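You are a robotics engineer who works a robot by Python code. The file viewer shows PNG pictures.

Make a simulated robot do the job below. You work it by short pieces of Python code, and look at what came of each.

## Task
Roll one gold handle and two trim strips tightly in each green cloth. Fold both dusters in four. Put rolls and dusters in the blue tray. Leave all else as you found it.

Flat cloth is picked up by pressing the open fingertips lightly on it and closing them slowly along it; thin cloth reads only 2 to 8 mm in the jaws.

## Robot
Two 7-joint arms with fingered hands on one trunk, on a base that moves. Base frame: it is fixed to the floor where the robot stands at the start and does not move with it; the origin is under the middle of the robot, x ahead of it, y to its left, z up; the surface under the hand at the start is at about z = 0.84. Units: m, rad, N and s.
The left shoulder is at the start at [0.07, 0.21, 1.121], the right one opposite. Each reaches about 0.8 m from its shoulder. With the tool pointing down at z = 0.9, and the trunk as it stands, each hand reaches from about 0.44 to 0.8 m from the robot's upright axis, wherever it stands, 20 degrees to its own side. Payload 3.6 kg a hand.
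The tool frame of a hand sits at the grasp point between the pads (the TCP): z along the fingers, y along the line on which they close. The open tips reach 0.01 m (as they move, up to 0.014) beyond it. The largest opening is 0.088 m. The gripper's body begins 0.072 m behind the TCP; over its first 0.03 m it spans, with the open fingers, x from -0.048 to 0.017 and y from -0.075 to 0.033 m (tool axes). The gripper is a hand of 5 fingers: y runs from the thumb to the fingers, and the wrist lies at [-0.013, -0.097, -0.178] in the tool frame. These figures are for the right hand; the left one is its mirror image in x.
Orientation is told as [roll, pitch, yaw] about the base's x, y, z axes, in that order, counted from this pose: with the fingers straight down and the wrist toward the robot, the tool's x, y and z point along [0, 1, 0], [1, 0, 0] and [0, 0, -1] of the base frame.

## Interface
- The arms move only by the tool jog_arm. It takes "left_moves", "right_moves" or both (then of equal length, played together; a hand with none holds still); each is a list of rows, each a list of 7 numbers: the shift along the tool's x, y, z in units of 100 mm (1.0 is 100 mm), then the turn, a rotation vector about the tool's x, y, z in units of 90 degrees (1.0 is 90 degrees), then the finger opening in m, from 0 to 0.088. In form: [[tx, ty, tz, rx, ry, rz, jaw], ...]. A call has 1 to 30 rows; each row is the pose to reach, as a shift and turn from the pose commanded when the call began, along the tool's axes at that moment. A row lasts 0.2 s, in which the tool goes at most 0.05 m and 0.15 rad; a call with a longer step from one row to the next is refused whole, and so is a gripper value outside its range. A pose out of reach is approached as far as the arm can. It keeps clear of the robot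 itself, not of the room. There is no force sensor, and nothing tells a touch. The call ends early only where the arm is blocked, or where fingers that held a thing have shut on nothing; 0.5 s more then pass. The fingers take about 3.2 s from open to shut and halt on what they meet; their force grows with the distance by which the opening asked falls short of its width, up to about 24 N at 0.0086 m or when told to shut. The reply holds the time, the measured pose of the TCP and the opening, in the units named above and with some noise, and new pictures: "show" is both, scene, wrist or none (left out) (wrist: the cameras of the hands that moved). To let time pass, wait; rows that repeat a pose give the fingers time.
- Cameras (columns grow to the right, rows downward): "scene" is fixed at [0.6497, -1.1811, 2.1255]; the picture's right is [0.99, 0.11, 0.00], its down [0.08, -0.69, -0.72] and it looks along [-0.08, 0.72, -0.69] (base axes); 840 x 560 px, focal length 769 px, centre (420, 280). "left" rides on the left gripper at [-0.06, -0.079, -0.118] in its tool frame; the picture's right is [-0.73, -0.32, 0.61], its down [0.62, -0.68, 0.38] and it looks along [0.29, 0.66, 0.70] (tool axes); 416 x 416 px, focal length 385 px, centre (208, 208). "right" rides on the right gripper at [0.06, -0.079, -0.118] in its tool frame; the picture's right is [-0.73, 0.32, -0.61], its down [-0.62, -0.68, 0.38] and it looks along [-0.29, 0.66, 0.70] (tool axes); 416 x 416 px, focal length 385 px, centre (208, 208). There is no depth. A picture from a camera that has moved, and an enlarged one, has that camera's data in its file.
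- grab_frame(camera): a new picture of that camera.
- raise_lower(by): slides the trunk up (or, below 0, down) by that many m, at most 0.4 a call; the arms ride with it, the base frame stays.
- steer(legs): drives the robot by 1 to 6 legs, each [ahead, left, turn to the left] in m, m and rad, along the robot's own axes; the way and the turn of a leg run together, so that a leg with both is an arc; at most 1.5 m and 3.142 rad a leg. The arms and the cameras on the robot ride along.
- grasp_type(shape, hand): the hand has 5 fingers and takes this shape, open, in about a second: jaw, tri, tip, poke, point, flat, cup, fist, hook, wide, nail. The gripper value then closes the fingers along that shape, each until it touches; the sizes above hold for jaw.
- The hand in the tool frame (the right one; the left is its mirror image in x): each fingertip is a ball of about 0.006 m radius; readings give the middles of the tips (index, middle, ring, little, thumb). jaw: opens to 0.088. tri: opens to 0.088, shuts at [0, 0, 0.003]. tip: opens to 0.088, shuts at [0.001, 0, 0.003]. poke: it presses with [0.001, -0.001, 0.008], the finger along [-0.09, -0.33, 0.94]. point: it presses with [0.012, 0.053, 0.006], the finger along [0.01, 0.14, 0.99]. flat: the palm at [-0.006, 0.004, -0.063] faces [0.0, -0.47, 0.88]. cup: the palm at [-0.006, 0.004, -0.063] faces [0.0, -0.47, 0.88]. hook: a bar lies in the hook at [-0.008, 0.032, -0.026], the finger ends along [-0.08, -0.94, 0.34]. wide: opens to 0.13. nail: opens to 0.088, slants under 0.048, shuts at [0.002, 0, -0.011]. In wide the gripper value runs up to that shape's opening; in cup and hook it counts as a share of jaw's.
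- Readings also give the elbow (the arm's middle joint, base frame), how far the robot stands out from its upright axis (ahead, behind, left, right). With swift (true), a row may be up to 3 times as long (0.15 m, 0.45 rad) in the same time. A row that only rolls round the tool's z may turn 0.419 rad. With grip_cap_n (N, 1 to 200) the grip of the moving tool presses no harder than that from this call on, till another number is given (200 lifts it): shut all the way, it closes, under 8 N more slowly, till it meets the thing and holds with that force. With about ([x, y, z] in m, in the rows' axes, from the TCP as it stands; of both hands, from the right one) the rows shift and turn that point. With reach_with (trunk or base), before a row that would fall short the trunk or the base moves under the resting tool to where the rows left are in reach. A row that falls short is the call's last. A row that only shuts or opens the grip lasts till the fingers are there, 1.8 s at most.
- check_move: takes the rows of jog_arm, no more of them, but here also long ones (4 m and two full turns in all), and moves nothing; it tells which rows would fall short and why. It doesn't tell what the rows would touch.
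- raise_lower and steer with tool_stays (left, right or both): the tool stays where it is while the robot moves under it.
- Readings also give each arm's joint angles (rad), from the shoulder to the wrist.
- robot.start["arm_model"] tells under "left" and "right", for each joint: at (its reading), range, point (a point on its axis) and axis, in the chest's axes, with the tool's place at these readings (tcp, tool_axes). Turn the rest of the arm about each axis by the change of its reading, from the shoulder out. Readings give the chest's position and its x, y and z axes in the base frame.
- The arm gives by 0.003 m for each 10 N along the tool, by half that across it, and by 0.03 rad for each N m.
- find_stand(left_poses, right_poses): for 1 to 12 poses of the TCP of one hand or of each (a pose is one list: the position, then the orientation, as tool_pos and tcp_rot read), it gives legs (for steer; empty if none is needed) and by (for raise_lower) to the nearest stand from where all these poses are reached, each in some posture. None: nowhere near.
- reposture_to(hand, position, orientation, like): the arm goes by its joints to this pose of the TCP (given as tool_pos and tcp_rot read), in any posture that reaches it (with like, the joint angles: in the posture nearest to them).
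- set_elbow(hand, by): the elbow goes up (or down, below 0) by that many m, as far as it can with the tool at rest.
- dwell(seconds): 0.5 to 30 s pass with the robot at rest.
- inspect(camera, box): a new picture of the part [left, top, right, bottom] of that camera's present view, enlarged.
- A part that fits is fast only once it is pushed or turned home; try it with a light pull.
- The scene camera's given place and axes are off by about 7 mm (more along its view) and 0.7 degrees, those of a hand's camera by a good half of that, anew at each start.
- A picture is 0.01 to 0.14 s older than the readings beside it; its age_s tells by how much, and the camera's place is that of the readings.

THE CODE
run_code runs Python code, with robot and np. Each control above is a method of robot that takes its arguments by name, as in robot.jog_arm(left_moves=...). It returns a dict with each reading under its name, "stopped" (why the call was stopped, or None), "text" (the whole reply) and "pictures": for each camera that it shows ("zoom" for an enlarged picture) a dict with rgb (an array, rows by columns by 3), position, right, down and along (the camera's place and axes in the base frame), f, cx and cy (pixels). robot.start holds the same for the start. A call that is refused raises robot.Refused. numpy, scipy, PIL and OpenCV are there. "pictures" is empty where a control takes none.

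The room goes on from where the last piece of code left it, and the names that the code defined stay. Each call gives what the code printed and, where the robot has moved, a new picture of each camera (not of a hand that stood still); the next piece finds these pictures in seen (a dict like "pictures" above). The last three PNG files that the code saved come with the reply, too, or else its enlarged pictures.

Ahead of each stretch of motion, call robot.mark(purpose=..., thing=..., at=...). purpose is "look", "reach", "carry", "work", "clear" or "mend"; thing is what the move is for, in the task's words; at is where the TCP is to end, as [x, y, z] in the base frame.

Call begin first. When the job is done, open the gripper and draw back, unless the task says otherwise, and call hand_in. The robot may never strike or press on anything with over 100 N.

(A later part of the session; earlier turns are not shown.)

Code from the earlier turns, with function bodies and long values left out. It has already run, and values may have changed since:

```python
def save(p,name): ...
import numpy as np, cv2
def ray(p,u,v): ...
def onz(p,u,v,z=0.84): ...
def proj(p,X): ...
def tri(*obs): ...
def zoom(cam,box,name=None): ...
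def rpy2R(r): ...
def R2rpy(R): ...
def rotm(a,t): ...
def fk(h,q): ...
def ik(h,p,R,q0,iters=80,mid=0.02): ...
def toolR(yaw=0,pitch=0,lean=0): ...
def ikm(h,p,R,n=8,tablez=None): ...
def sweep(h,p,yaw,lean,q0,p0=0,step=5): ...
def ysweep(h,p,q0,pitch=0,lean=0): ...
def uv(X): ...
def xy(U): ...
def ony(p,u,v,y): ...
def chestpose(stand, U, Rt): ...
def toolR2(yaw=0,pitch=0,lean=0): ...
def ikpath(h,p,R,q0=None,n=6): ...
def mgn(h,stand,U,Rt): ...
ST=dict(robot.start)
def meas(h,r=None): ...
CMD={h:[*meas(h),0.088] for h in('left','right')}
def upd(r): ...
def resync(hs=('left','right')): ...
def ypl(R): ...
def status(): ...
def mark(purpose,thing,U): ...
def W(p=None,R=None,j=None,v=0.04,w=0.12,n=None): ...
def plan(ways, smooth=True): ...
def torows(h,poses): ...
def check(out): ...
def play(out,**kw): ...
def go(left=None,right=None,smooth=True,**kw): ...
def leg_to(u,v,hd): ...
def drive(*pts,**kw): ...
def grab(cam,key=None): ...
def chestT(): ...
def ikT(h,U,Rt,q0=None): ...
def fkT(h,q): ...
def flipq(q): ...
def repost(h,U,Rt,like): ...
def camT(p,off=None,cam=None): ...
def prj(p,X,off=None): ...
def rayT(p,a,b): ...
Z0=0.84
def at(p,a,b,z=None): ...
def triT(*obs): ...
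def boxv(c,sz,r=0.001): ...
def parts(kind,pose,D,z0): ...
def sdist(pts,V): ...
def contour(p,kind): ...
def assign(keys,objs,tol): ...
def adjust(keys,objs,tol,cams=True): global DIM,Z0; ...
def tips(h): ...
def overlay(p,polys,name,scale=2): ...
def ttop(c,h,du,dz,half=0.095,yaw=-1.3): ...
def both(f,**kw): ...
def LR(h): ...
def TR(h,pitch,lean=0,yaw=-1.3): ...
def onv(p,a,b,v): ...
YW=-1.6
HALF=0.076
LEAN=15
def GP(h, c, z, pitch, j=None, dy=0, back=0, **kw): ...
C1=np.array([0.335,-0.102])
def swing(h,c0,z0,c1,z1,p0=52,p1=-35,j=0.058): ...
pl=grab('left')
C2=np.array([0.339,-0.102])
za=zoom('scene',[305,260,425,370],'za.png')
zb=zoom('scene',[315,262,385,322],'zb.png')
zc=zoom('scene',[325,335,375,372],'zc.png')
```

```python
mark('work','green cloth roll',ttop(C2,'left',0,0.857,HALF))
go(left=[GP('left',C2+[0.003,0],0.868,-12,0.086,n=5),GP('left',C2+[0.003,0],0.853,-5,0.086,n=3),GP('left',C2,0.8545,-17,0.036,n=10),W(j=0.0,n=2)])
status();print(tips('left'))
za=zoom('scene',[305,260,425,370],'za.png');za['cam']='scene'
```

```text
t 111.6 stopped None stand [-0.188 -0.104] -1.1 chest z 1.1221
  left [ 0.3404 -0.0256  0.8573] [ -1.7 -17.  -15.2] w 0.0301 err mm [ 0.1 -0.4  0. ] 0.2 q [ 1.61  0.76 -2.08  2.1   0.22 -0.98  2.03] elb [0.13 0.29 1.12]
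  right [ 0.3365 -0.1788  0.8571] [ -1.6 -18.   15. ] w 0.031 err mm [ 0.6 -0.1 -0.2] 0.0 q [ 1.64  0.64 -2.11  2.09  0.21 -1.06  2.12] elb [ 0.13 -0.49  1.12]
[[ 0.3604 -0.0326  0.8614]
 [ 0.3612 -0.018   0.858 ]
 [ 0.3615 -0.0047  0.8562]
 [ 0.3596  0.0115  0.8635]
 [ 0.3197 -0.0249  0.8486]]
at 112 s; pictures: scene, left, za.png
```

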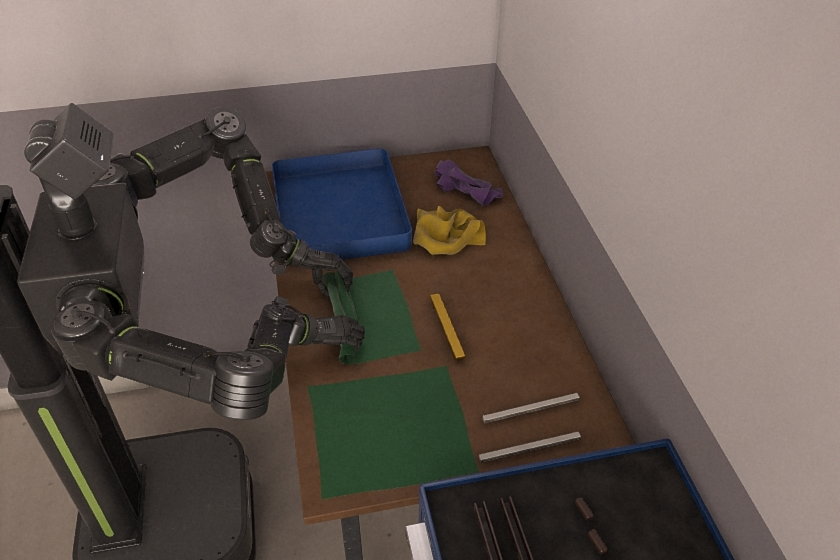

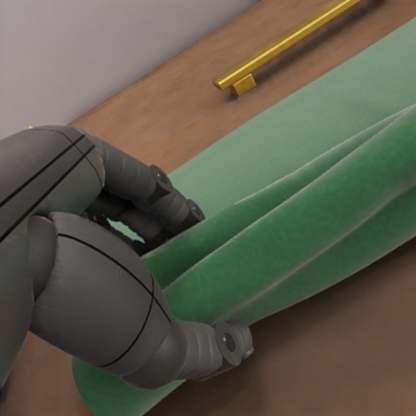

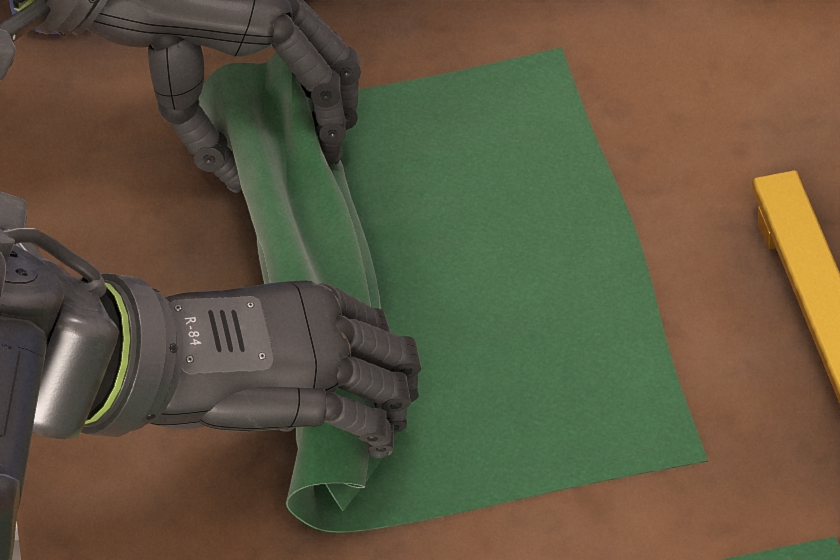

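```python
def GP(h,c,z,pitch,j=None,dy=0,back=0,lean=None,**kw):
    R=TR(h,pitch,LEAN if lean is None else lean,YW);p=ttop(c,h,0,z,HALF,YW)+R[:,1]*dy-R[:,2]*(back+0.003)
    return W(p,R,j,**kw)
LEAN=9
C3=np.array([0.308,-0.102])
mark('work','green cloth roll',ttop(C3,'right',0,0.867,HALF))
out=plan({h:[GP(h,C2+[-0.004,0],0.858,0,lean=13,w=0.12),GP(h,(C2+C3)/2,0.862,26,lean=11,w=0.12),GP(h,C3,0.867,54,w=0.12)] for h in('left','right')})
t=check(out);print(t[:300])
if 'every row' in t:
    play(out);status();print(tips('right'))
    zb=zoom('scene',[295,290,385,370],'zb.png')
```

```text
every row is in reach
left fingertips at the last pose, as now bent (base frame): [[0.316, 0.072, 0.851], [0.31, 0.085, 0.85], [0.305, 0.098, 0.851], [0.308, 0.114, 0.856], [0.29, 0.07, 0.886]]
right fingertips at the last pose, as now bent (base frame): [[0.36, -0.063, 0.847], [0.362, -0.077, 0.845
t 114.8 stopped None stand [-0.188 -0.104] -1.1 chest z 1.122
  left [ 0.3132 -0.0258  0.8698] [-2.  53.9 -9.3] w 0.0282 err mm [ 0.7 -0.2  1.1] 0.3 q [ 1.72  0.37 -2.09  1.22  2.18 -1.33  0.77] elb [0.18 0.18 1.15]
  right [ 0.3108 -0.1783  0.8709] [-1.6 53.6  9. ] w 0.0291 err mm [2.5 0.2 2.2] 0.4 q [ 1.7   0.32 -2.05  1.19  2.16 -1.33  0.83] elb [ 0.17 -0.39  1.15]
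[[ 0.3231 -0.1733  0.8505]
 [ 0.3198 -0.1882  0.8508]
 [ 0.3181 -0.2008  0.854 ]
 [ 0.3249 -0.216   0.8573]
 [ 0.2974 -0.178   0.8855]]
at 115 s; pictures: scene, right, left, zb.png
```

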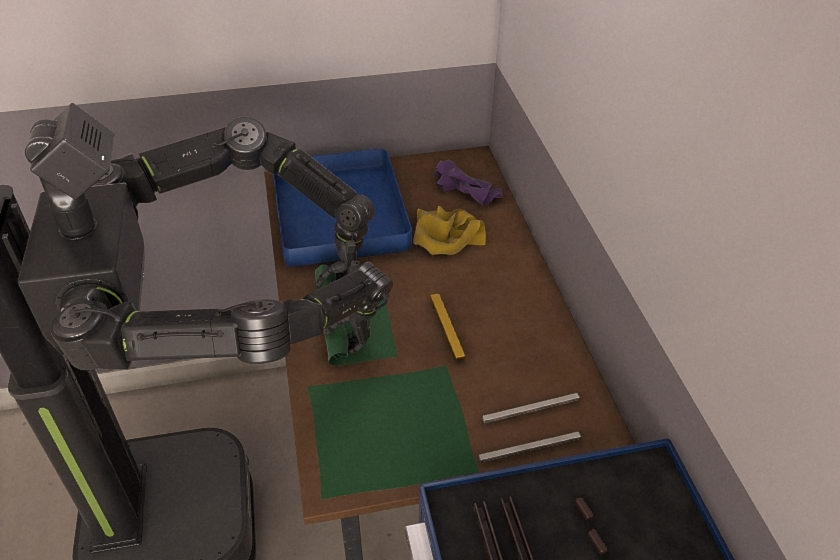

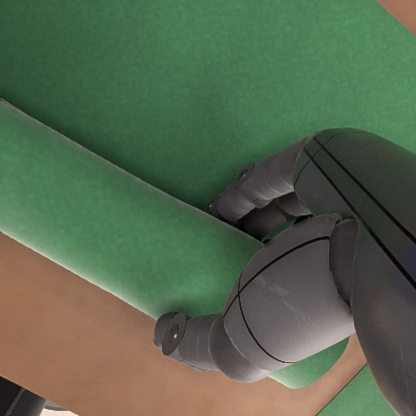

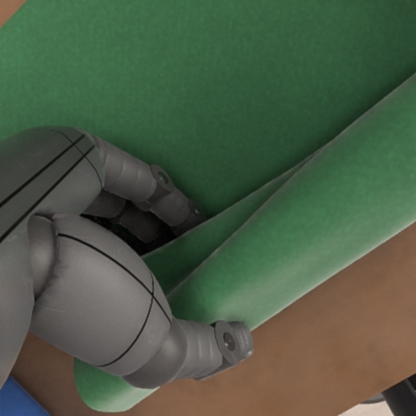

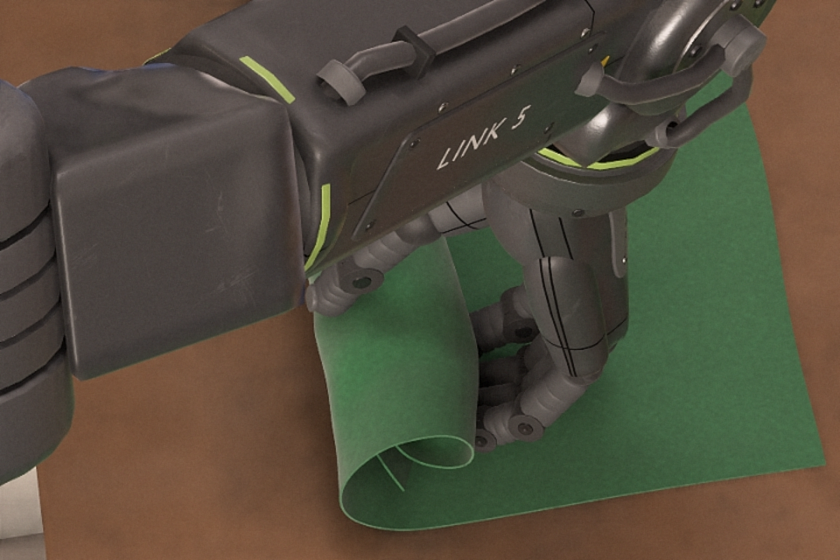

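```python
def swing(h,c0,z0,c1,z1,p0=54,p1=-20,j=0.06,w0=0.03):
    c0=np.array(c0);c1=np.array(c1)
    return [GP(h,c0,z0,p0-2,w0+0.008,dy=-0.004,back=0.001,n=2),GP(h,c0,z0,p0-9,w0+0.022,dy=-0.004,back=0.012,n=3),
            GP(h,(c0+c1)/2,(z0+z1)/2,(p0+p1)/2,j,dy=0,back=0.014,w=0.14),GP(h,c1,z1,p1,j,dy=0.003,back=0.006,w=0.14)]
C4=C3+[0.007,0]
go(right=swing('right',C3,0.868,C4,0.858))
status()
za=zoom('scene',[295,290,385,370],'za.png');za['cam']='scene'
```

```text
t 118.2 stopped None stand [-0.188 -0.104] -1.1 chest z 1.1243
  left [ 0.3131 -0.0265  0.8695] [-1.8 53.9 -9.2] w 0.0273 err mm [ 0.5 -0.9  0.8] 0.2 q [ 1.71  0.36 -2.09  1.21  2.17 -1.33  0.77] elb [0.18 0.18 1.15]
  right [ 0.313  -0.1794  0.8674] [ -1.6 -19.9   9.1] w 0.0608 err mm [ 0.3 -0.   0. ] 0.2 q [ 1.76  0.54 -2.24  2.19  0.26 -1.24  2.21] elb [ 0.14 -0.46  1.16]
at 118 s; pictures: scene, right, za.png
```

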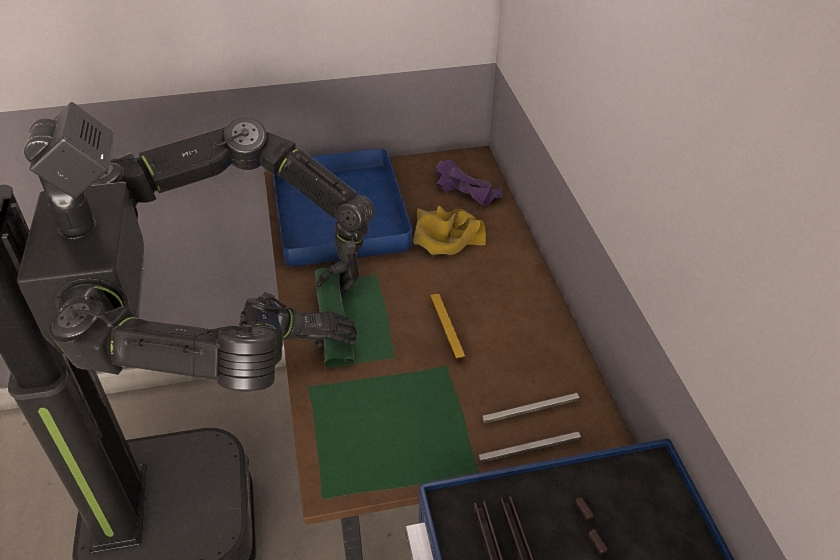

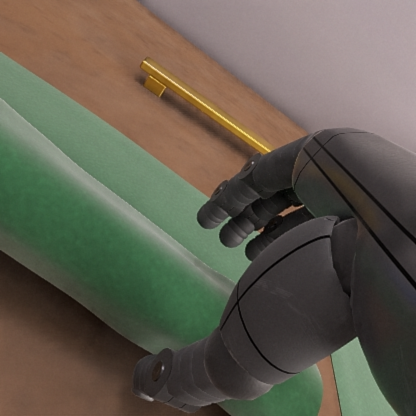

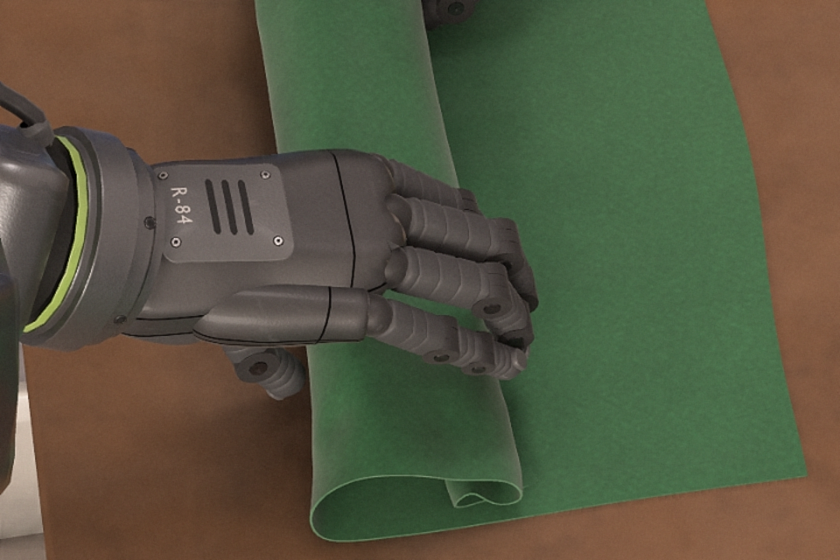

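```python
mark('mend','green cloth roll',[0.40,-0.06,0.875])
h='left'
go(left=[GP(h,C3,0.869,52,0.036,dy=-0.004,back=0.001,n=2),GP(h,C3,0.870,44,0.05,dy=-0.004,back=0.012,n=3),
         W([0.345,-0.035,0.895],TR(h,20,15),0.04),W([0.385,-0.06,0.885],TR(h,0,20),0.016)])
status()
za=zoom('scene',[295,262,415,372],'za.png');za['cam']='scene'
```

```text
t 121.3 stopped None stand [-0.188 -0.104] -1.1 chest z 1.1222
  left [ 0.385  -0.0606  0.8846] [ -1.3   0.  -19.8] w 0.0195 err mm [-0.  -0.6 -0.4] 0.2 q [ 1.82  0.56 -2.14  1.79  0.94 -0.67  1.75] elb [0.15 0.24 1.18]
  right [ 0.3131 -0.1794  0.8672] [ -1.6 -19.8   9. ] w 0.0611 err mm [ 0.5 -0.1 -0.2] 0.2 q [ 1.77  0.54 -2.24  2.19  0.26 -1.24  2.2 ] elb [ 0.14 -0.46  1.16]
at 121 s; pictures: scene, left, za.png
```

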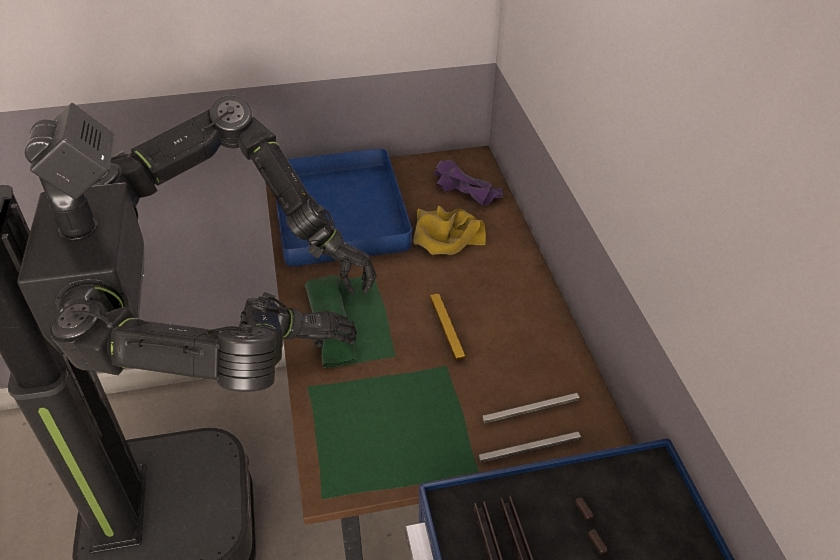

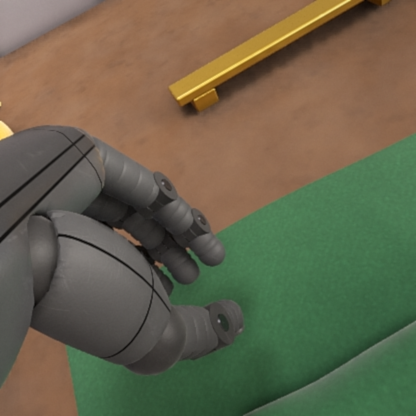

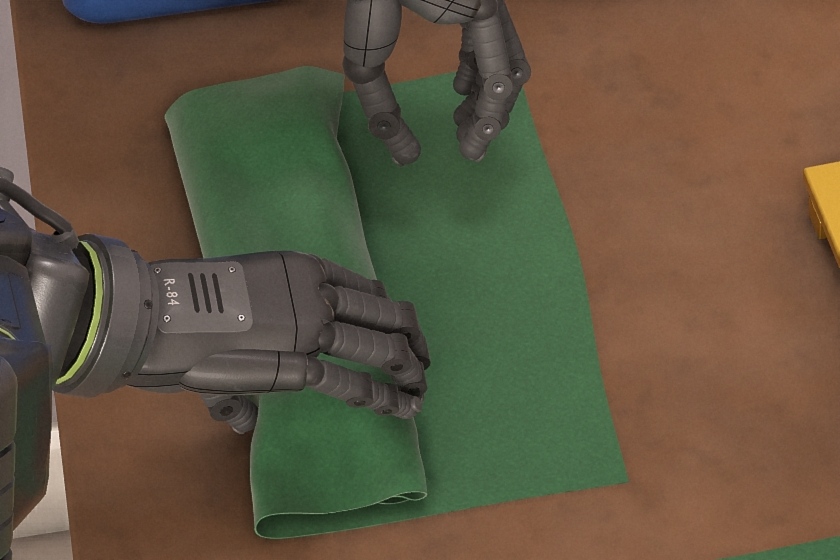

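```python
print('rear',[at(za,*q,0.847) for q in[(166,118),(200,245),(251,440),(254,520)]])
print('front',[at(za,*q,0.850) for q in[(343,90),(338,145),(372,270),(416,425),(427,490)]])
print('far',at(za,524,92),at(za,578,260),at(za,627,482))
zb=zoom('scene',[315,335,375,375],'zb.png');zb['cam']='scene'
zc=zoom('scene',[298,268,373,318],'zc.png');zc['cam']='scene'
pr=grab('right');save(pr,'pr.png')
```

```text
rear [array([0.2644, 0.0206, 0.847 ]), array([ 0.2702, -0.0657,  0.847 ]), array([ 0.2779, -0.1877,  0.847 ]), array([ 0.2733, -0.2329,  0.847 ])]
front [array([0.3485, 0.0184, 0.85  ]), array([ 0.3408, -0.0179,  0.85  ]), array([ 0.3443, -0.101 ,  0.85  ]), array([ 0.3491, -0.1973,  0.85  ]), array([ 0.3479, -0.2348,  0.85  ])]
far [0.4338 0.0101 0.8389] [ 0.4383 -0.1045  0.8389] [ 0.4342 -0.2396  0.8389]
at 121 s; pictures: zb.png, zc.png, pr.png
```

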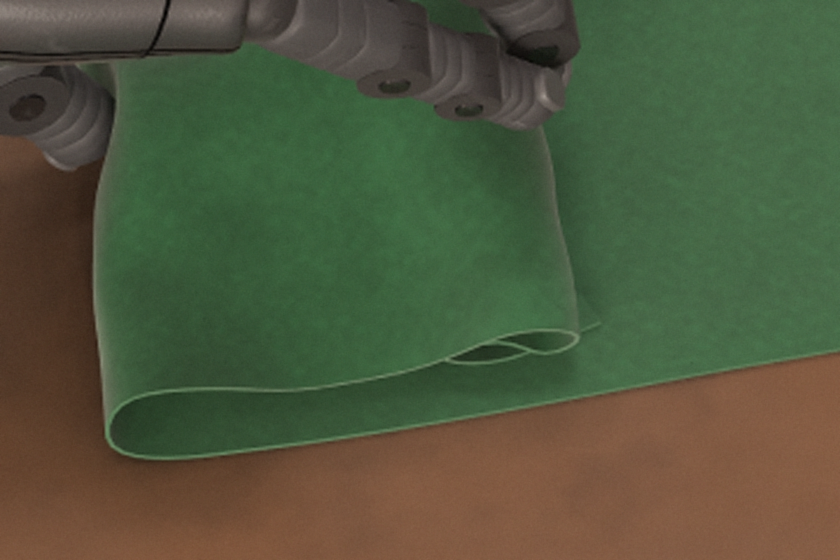

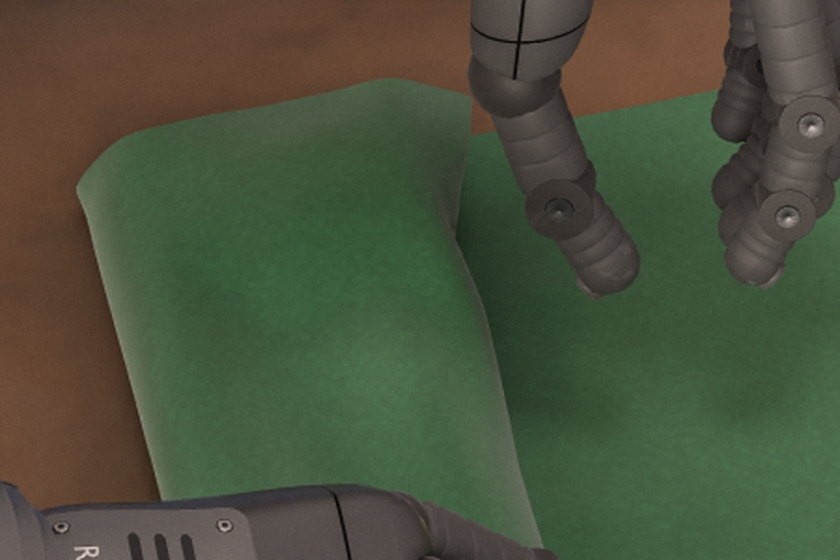

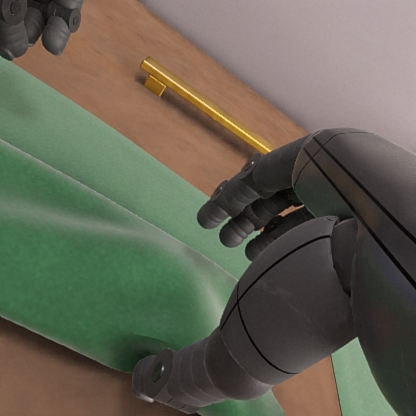

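```python
VC=-0.107
mark('mend','green cloth roll',[0.265,VC+0.002,0.852])
out=plan({'left':[W([0.41,-0.085,0.895],toolR2(-45,0,-8),0.05,w=0.14),W([0.41,VC,0.865],toolR2(-90,-1,0),0.066,w=0.14),W([0.41,VC,0.8485],v=0.006)],
          'right':[W([0.30,-0.175,0.885],toolR2(-1.5,-8,9),0.088),W([0.307,VC+0.002,0.878],toolR2(-1.5,0,7)),W([0.307,VC+0.002,0.853],v=0.009)]})
t=check(out);print(t[:200])
if 'every row' in t:
    play(out);print(tips('left')[[0,1,4]],tips('right'))
    go(right=[W([0.265,VC+0.002,0.853],v=0.005)]);status()
za=zoom('scene',[290,265,410,375],'za.png');za['cam']='scene'
```

```text
every row is in reach
left fingertips at the last pose, as now bent (base frame): [[0.423, 0.013, 0.846], [0.436, 0.017, 0.846], [0.45, 0.021, 0.849], [0.462, 0.024, 0.859], [0.418, 0.043, 0.846]]
rig
[[ 0.4057 -0.147   0.8464]
 [ 0.4202 -0.147   0.8475]
 [ 0.4094 -0.0682  0.8475]] [[ 0.3564 -0.1008  0.8511]
 [ 0.3564 -0.1147  0.848 ]
 [ 0.3563 -0.1285  0.8485]
 [ 0.3545 -0.1434  0.8646]
 [ 0.258  -0.1031  0.8509]]
t 127.3 stopped None stand [-0.188 -0.104] -1.3 chest z 1.1224
  left [ 0.4104 -0.1084  0.8499] [-89.9  -0.8  -0.1] w 0.0663 err mm [ 0.4 -1.4  1.4] 0.3 q [ 1.44  0.28 -1.67  0.96  2.13 -1.   -1.08] elb [0.18 0.16 1.08]
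  right [ 0.2658 -0.1052  0.8528] [-1.6 -0.2  6.9] w 0.0831 err mm [ 0.8 -0.2 -0.2] 0.3 q [ 1.81  0.29 -2.14  2.08  0.81 -1.15  2.13] elb [ 0.17 -0.39  1.18]
at 127 s; pictures: scene, right, left, za.png
```

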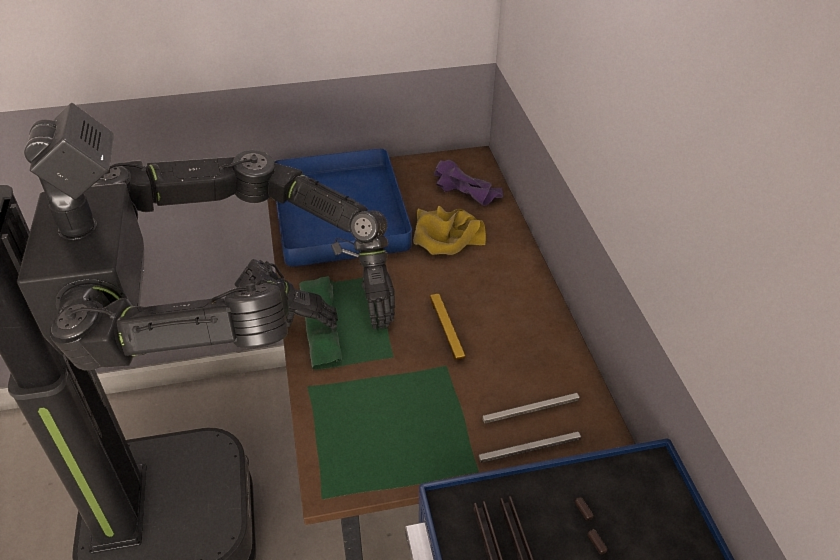

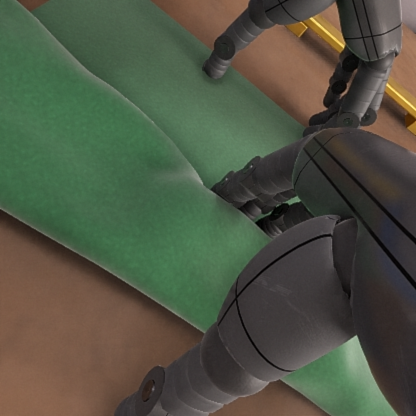

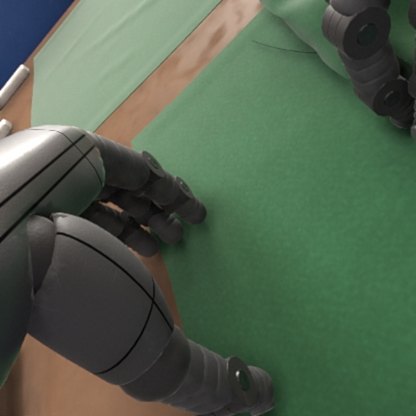

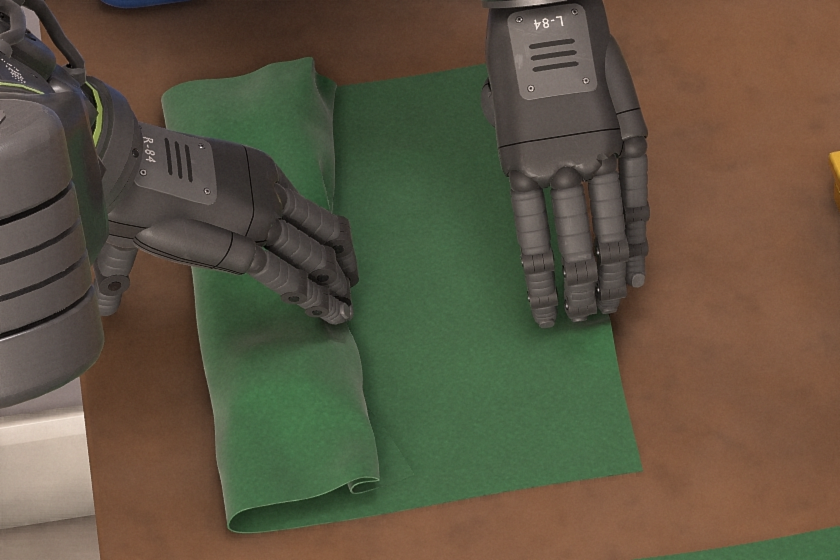

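```python
print('rear',[at(za,*q,0.847) for q in[(162,100),(195,290),(216,430),(227,520)]])
print('front',[at(za,*q,0.850) for q in[(335,90),(334,190),(358,350),(379,475)]],'flap',at(za,412,478,0.842))
print('far',at(za,641,470))
print(tips('right'))
zb=zoom('scene',[300,325,366,372],'zb.png');zb['cam']='scene'
```

```text
rear [array([0.251 , 0.0255, 0.847 ]), array([ 0.2523, -0.1002,  0.847 ]), array([ 0.2518, -0.1851,  0.847 ]), array([ 0.2505, -0.2364,  0.847 ])]
front [array([0.3315, 0.0115, 0.85  ]), array([ 0.3219, -0.054 ,  0.85  ]), array([ 0.3186, -0.1547,  0.85  ]), array([ 0.3171, -0.2281,  0.85  ])] flap [ 0.3312 -0.226   0.842 ]
far [ 0.429  -0.2403  0.8389]
[[ 0.3164 -0.1013  0.8513]
 [ 0.3151 -0.1152  0.8483]
 [ 0.315  -0.129   0.8488]
 [ 0.3132 -0.1439  0.8649]
 [ 0.2167 -0.1036  0.8512]]
at 127 s; pictures: zb.png
```

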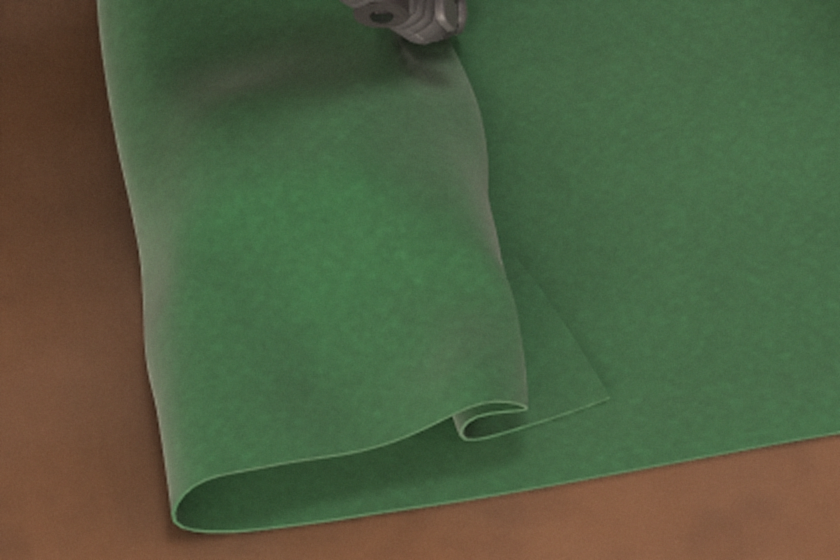

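```python
print(at(za,312,398,0.864),at(za,285,120,0.864))
YW=-1.5;HALF=0.08;LEAN=6
CH=np.array([0.297,-0.105])
mark('mend','gold handle',ttop(CH,'right',0,0.885,HALF))
out=plan({'right':[W([0.271,-0.105,0.858],n=1),W([0.278,-0.11,0.885],j=0.075,v=0.014),GP('right',CH,0.884,0,0.044,n=6)],
          'left':[W([0.41,VC,0.86],n=1),W([0.40,-0.085,0.89],toolR2(-70,0,-3),0.06,w=0.14),GP('left',CH,0.884,0,0.044,w=0.14)]})
t=check(out);print(t[:100])
if 'every row' in t: play(out);status()
za=zoom('scene',[290,265,410,375],'za.png');za['cam']='scene'
```

```text
[ 0.2943 -0.1908  0.864 ] [ 0.3052 -0.0179  0.864 ]
every row is in reach
left fingertips at the last pose, as now bent (base frame): [[0.331, 0.078, 0.
t 130.6 stopped None stand [-0.188 -0.104] -1.1 chest z 1.1215
  left [ 0.2995 -0.0255  0.8872] [-1.5  0.  -6.3] w 0.0434 err mm [ 0.4 -0.8  0.2] 0.3 q [ 1.84  0.68 -2.08  2.15  0.85 -1.08  1.77] elb [0.14 0.27 1.18]
  right [ 0.2948 -0.185   0.8866] [-1.5  0.2  6. ] w 0.0428 err mm [-0.1  0.3 -0.4] 0.2 q [ 1.95  0.55 -2.2   2.13  0.88 -1.02  1.91] elb [ 0.13 -0.46  1.21]
at 131 s; pictures: scene, right, left, za.png
```

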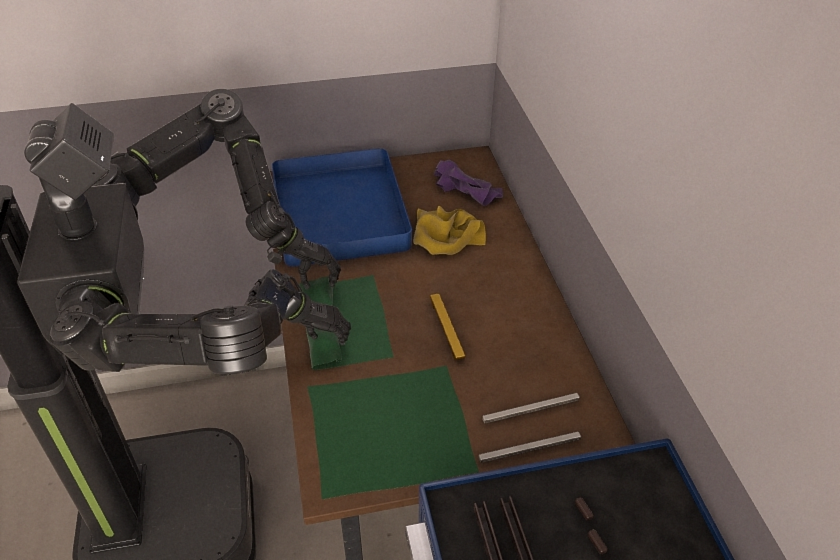

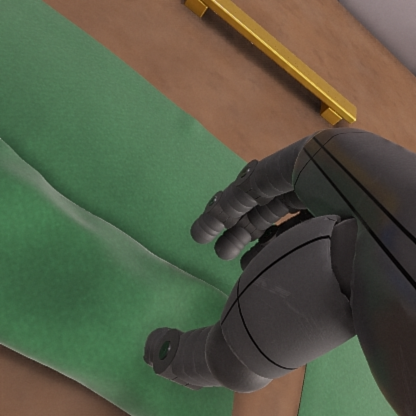

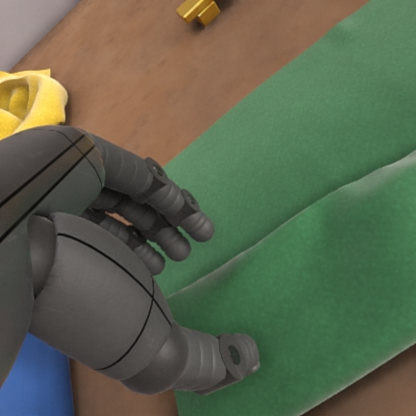

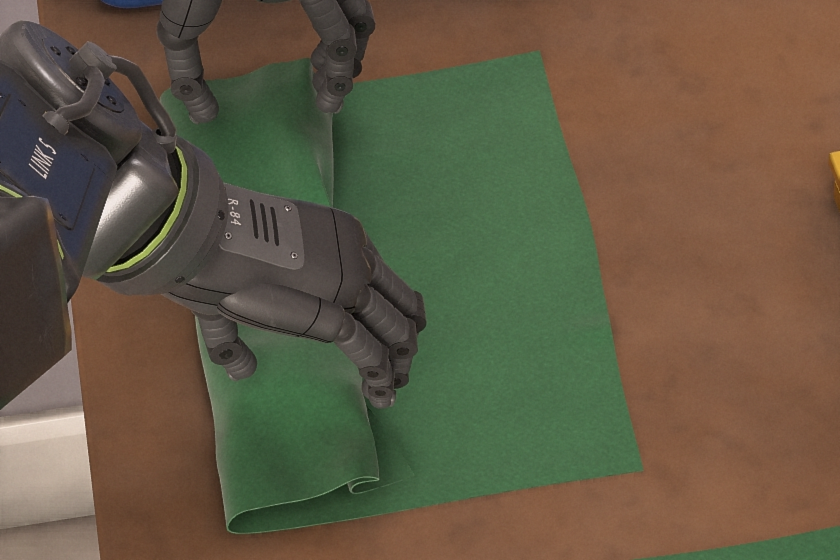

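```python
YW=-3.2;CH=np.array([0.2995,-0.105])
both(lambda h:[GP(h,CH,0.866,0,0.044,v=0.01),GP(h,CH,0.858,0,0.044,v=0.004),GP(h,CH,0.858,0,0.02,n=6),W(j=0.0,n=2)],grip_cap_n=12)
print(ST['left_grip_width'],ST['right_grip_width'],tips('left')[[0,1,4]],tips('right')[[0,1,4]])
za=zoom('scene',[290,265,410,375],'za.png');za['cam']='scene'
```

```text
0.0127 0.0109 [[ 0.3143 -0.0321  0.8605]
 [ 0.317  -0.0184  0.8587]
 [ 0.3017 -0.027   0.8635]] [[ 0.3039 -0.1804  0.8596]
 [ 0.3049 -0.1949  0.8583]
 [ 0.2934 -0.1842  0.8625]]
at 135 s; pictures: scene, right, left, za.png
```

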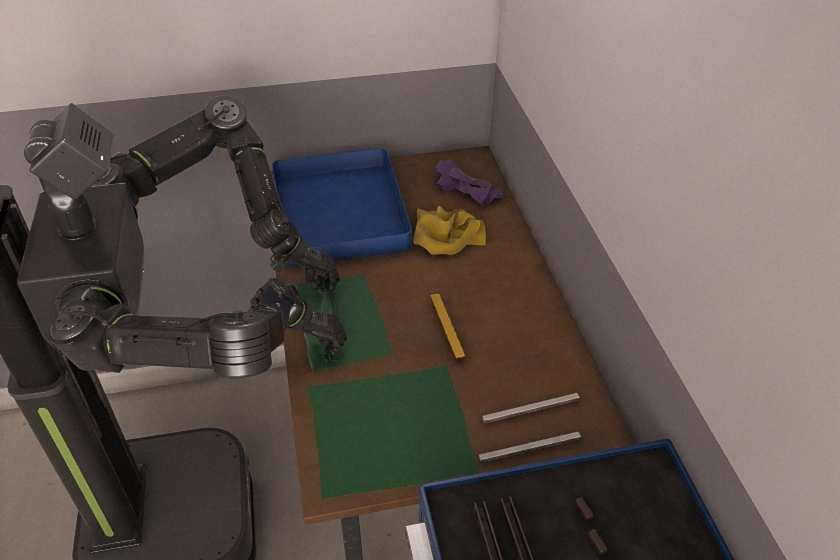

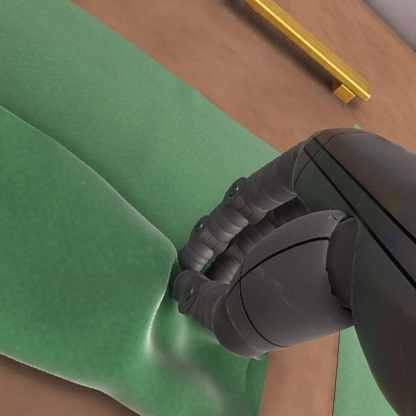

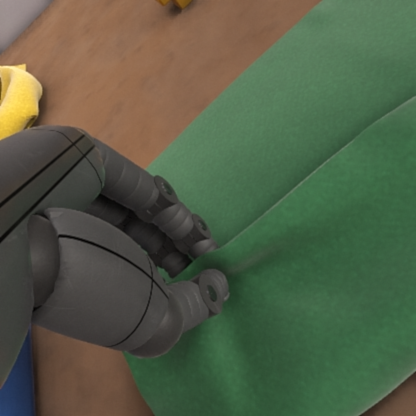

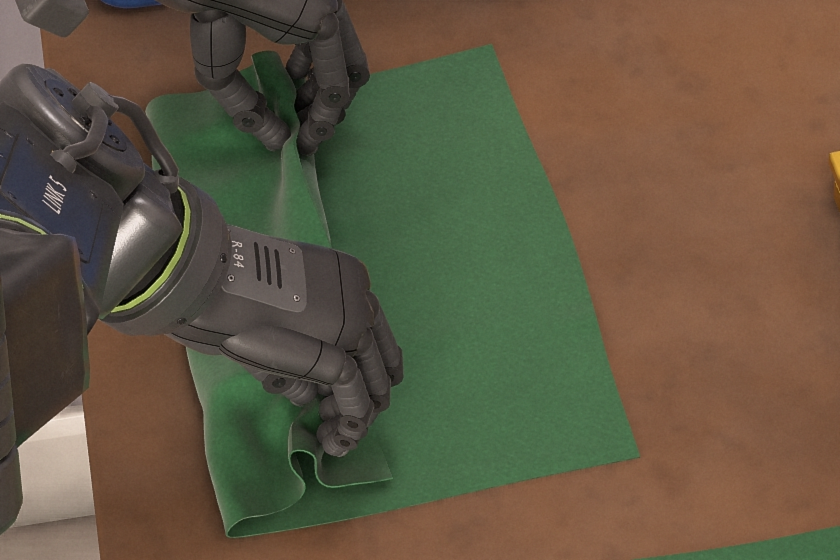

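```python
mark('mend','green cloth',ttop([0.235,-0.105],'right',0,0.89,HALF))
YW=-2
out=plan({h:[GP(h,[0.293,-0.105],0.885,2,v=0.01),GP(h,[0.265,-0.105],0.898,6,v=0.012),GP(h,[0.235,-0.105],0.89,10,v=0.012)] for h in('left','right')})
t=check(out);print(t[:100])
if 'every row' in t: play(out);status()
za=zoom('scene',[280,265,400,375],'za.png');za['cam']='scene'
```

```text
every row is in reach
left fingertips at the last pose, as now bent (base frame): [[0.245, 0.05, 0.8
STOP stopped in row 5 (right hand): the held thing left the tool; the commanded pose is now the measured one ['left', 'right'] t: 136.7
left_tool_pos: [0.2747, 0.0651, 0.894]
left_tcp_rot: [-0.106, 0.075, 0.286]
left_grip_width: 0.0059
left_shape: jaw
left_fingertips: [[-0.0046, 0.0106, 0.0043], [0.0083, 0.0086, 0.0022], [0.0222, 0.0069, -0.0003], [0.0351, 0.0066, -0.0093], [-0.0014, -0.0005, -0.0002]]
left_joint angles: [1.873, 0.688, -2.07, 2.175, 0.963, -1.082, 1.719]
left_elbow: [0.038, 0.302, 1.185]
right_tool_pos: [0.3197, -0.0882, 0.8943]
right_tcp_rot: [0.106, 0.073, 0.288]
right_grip_width: 0.0
right_shape: jaw
right_fingertips: [[0.0049, 0.0044, 0.0037], [-0.0105, 0.0016, 0.0032], [-0.023, 0.002, 0.0002], [-
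t 136.7 stopped stopped in row 5 (right hand): the held thing left the tool; the commanded pose is now the measured one stand [-0.188 -0.104] -1.1 chest z 1.1227
  left [ 0.2812 -0.0254  0.894 ] [-2.1  4.3 -6.1] w 0.0059 err mm [42.8 -0.7  1.1] 5.7 q [ 1.87  0.69 -2.07  2.17  0.96 -1.08  1.72] elb [0.13 0.27 1.18]
  right [ 0.2752 -0.1851  0.8943] [-2.   4.2  6.1] w 0.0 err mm [42.5  0.2  1.4] 5.8 q [ 1.98  0.56 -2.18  2.16  0.99 -1.03  1.87] elb [ 0.13 -0.46  1.22]
Traceback (most recent call last):
  File "code47", line 6, in <module>
    if 'every row' in t: play(out);status()
                         ~~~~^^^^^
  File "code13", line 57, in play
    print('STOP',r['stopped'],bad,r['text'][:600]);status();resync(list(out));raise RuntimeError('stopped')
                                                                              ^^^^^^^^^^^^^^^^^^^^^^^^^^^^^
RuntimeError: stopped
at 137 s; pictures: scene, right, left
```

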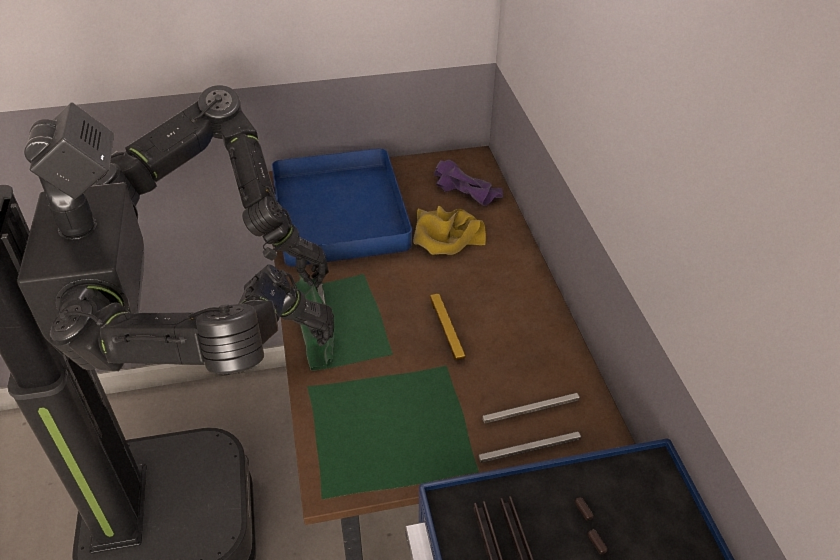

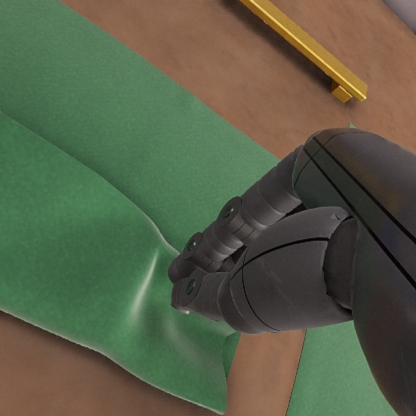

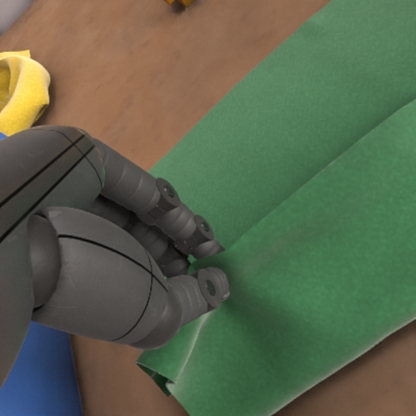

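```python
CMD['left'][2]=0.0;CMD['right'][2]=0.0
za=zoom('scene',[280,265,400,375],'za.png');za['cam']='scene'
zb=zoom('scene',[295,320,365,375],'zb.png');zb['cam']='scene'
print(tips('right'))
```

```text
[[ 0.2795 -0.18    0.8908]
 [ 0.2761 -0.1952  0.8899]
 [ 0.2762 -0.208   0.8915]
 [ 0.278  -0.2212  0.8997]
 [ 0.2723 -0.1838  0.8915]]
at 139 s; pictures: za.png, zb.png
```

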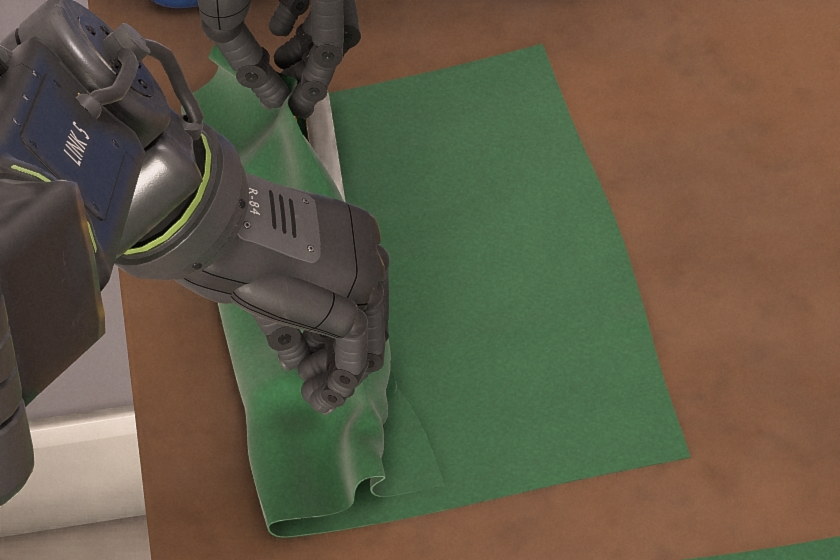

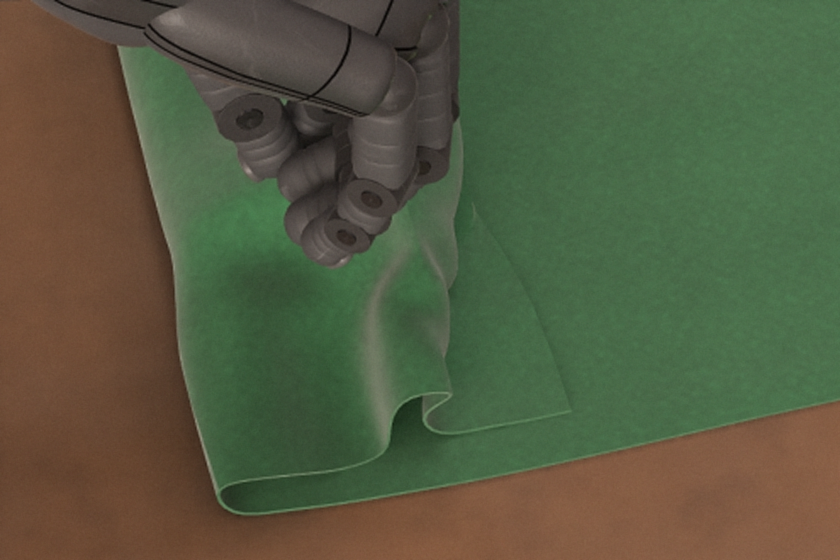

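```python
pr=grab('right');pl=grab('left')
print('ridge',triT((zb,410,395),(pr,232,336)),[at(zb,*q,0.862) for q in[(415,395),(405,300),(415,230)]])
print('flap edge',[at(zb,*q,0.8425) for q in[(570,411),(525,290),(475,205)]])
print('strip',at(za,320,115,0.853),at(za,335,180,0.853))
print('rear',[at(za,*q,0.846) for q in[(197,92),(222,310),(247,430),(268,525)]],'far',at(za,541,45),at(za,689,458))
```

```text
ridge (array([ 0.2855, -0.2287,  0.8539]), [0.004, 0.004]) [array([ 0.2899, -0.234 ,  0.862 ]), array([ 0.2914, -0.2071,  0.862 ]), array([ 0.2962, -0.1877,  0.862 ])]
flap edge [array([ 0.3226, -0.2289,  0.8425]), array([ 0.3181, -0.1928,  0.8425]), array([ 0.311 , -0.1658,  0.8425])]
strip [ 0.2989 -0.0017  0.853 ] [ 0.3002 -0.0457  0.853 ]
rear [array([0.2443, 0.0335, 0.846 ]), array([ 0.2405, -0.1091,  0.846 ]), array([ 0.2434, -0.1823,  0.846 ]), array([ 0.246 , -0.2374,  0.846 ])] far [0.4097 0.038  0.8389] [ 0.4291 -0.2333  0.8389]
at 141 s; pictures: none, as the robot has not moved
```

```python
mark('mend','green cloth',[0.29,-0.217,0.855])
Rr=toolR2(-2,0,4)
go(right=[W([0.289,-0.217,0.878],Rr,0.032,n=6),W([0.289,-0.217,0.856],v=0.008),W(j=0.0,n=1),W(n=1)],grip_cap_n=20)
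print(ST['right_grip_width'])
go(right=[W([0.276,-0.215,0.89],toolR2(-2,4,5),v=0.01)])
print(ST['right_grip_width'])
out=plan({'left':[W([0.245,-0.024,0.905],toolR2(-2,9,-6),v=0.012),W([0.222,-0.024,0.895],toolR2(-2,13,-6),v=0.012)],'right':[W([0.243,-0.215,0.90],toolR2(-2,9,6),v=0.012),W([0.22,-0.215,0.89],toolR2(-2,13,6),v=0.012)]})
t=check(out);print(t[:100])
if 'every row' in t: play(out);status()
za=zoom('scene',[280,265,400,375],'za.png');za['cam']='scene'
```

```text
0.0053
0.0
every row is in reach
left fingertips at the last pose, as now bent (base frame): [[0.23, 0.044, 0.8
t 147.2 stopped None stand [-0.188 -0.104] -1.1 chest z 1.1235
  left [ 0.2221 -0.0243  0.8949] [-2. 13. -6.] w 0.0031 err mm [ 0.1 -0.3 -0.1] 0.0 q [ 1.89  0.72 -2.04  2.29  1.12 -1.14  1.72] elb [0.13 0.28 1.19]
  right [ 0.2197 -0.2151  0.8899] [-1.9 13.1  5.9] w 0.0 err mm [-0.3 -0.1 -0.1] 0.2 q [ 1.94  0.73 -2.12  2.3   1.12 -1.1   1.74] elb [ 0.1  -0.51  1.2 ]
at 147 s; pictures: scene, right, left, za.png
```

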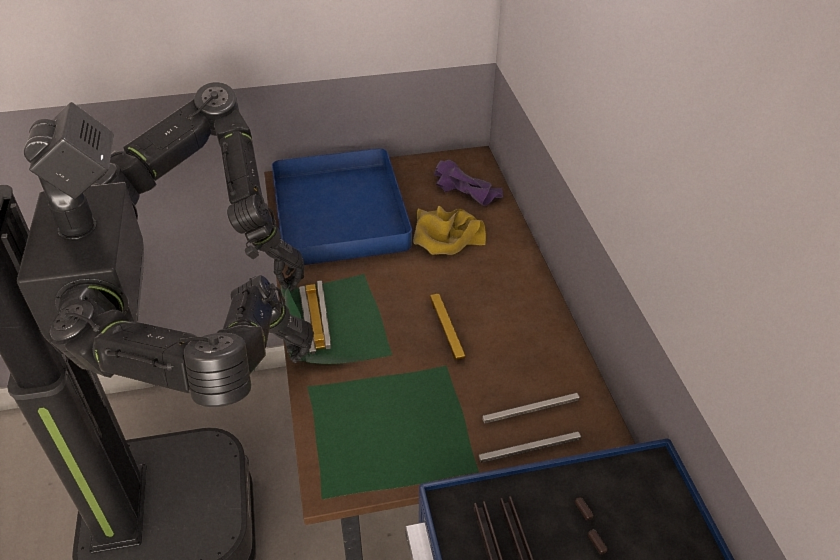

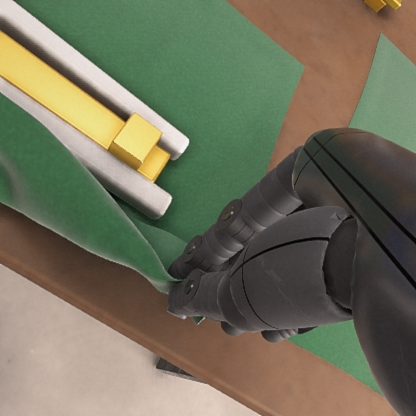

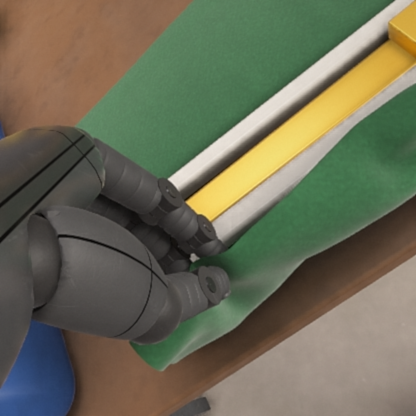

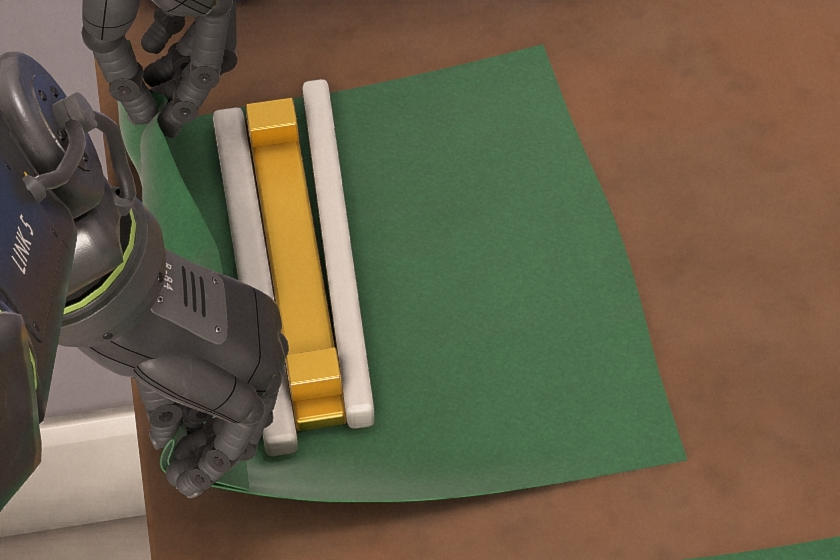

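```python
out=plan({'left':[W([0.20,-0.024,0.88],toolR2(-2,19,-6),v=0.012),W([0.187,-0.024,0.858],toolR2(-2,24,-6),v=0.012)],'right':[W([0.203,-0.215,0.875],toolR2(-2,19,6),v=0.012),W([0.192,-0.215,0.857],toolR2(-2,24,6),v=0.012)]})
t=check(out);print(t[:100])
if 'every row' in t:
    play(out)
    both(lambda h:[W(j=0.02,n=1)])
    mark('reach','gold handle',[0.275,-0.18,0.89])
    go(left=[W([0.187,-0.024,0.90],toolR2(-2,22,-6),0.03,v=0.02),W([0.24,-0.02,0.905],toolR2(0,10,-3),0.04,v=0.03),W([0.275,-0.014,0.892],toolR2(0,0,0),0.04,v=0.03)],
       right=[W([0.192,-0.215,0.90],toolR2(-2,22,6),0.03,v=0.02),W([0.24,-0.195,0.905],toolR2(0,10,5),0.04,v=0.03),W([0.275,-0.178,0.892],toolR2(0,0,4),0.04,v=0.03)])
    status()
za=zoom('scene',[280,265,400,375],'za.png');za['cam']='scene'
```

```text
every row is in reach
left fingertips at the last pose, as now bent (base frame): [[0.195, 0.033, 0.
t 151.9 stopped None stand [-0.188 -0.104] -1.1 chest z 1.1234
  left [ 0.2746 -0.0139  0.8925] [ 0.2 -0.1 -0.2] w 0.0394 err mm [-0.4  0.1  0.5] 0.3 q [ 1.88  0.65 -2.1   2.24  0.87 -1.23  1.81] elb [0.14 0.26 1.19]
  right [ 0.2745 -0.1779  0.8932] [0.2 0.1 4. ] w 0.0394 err mm [-0.5  0.1  1.2] 0.2 q [ 1.9   0.56 -2.11  2.19  0.87 -1.14  1.87] elb [ 0.13 -0.46  1.2 ]
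at 152 s; pictures: scene, right, left, za.png
```

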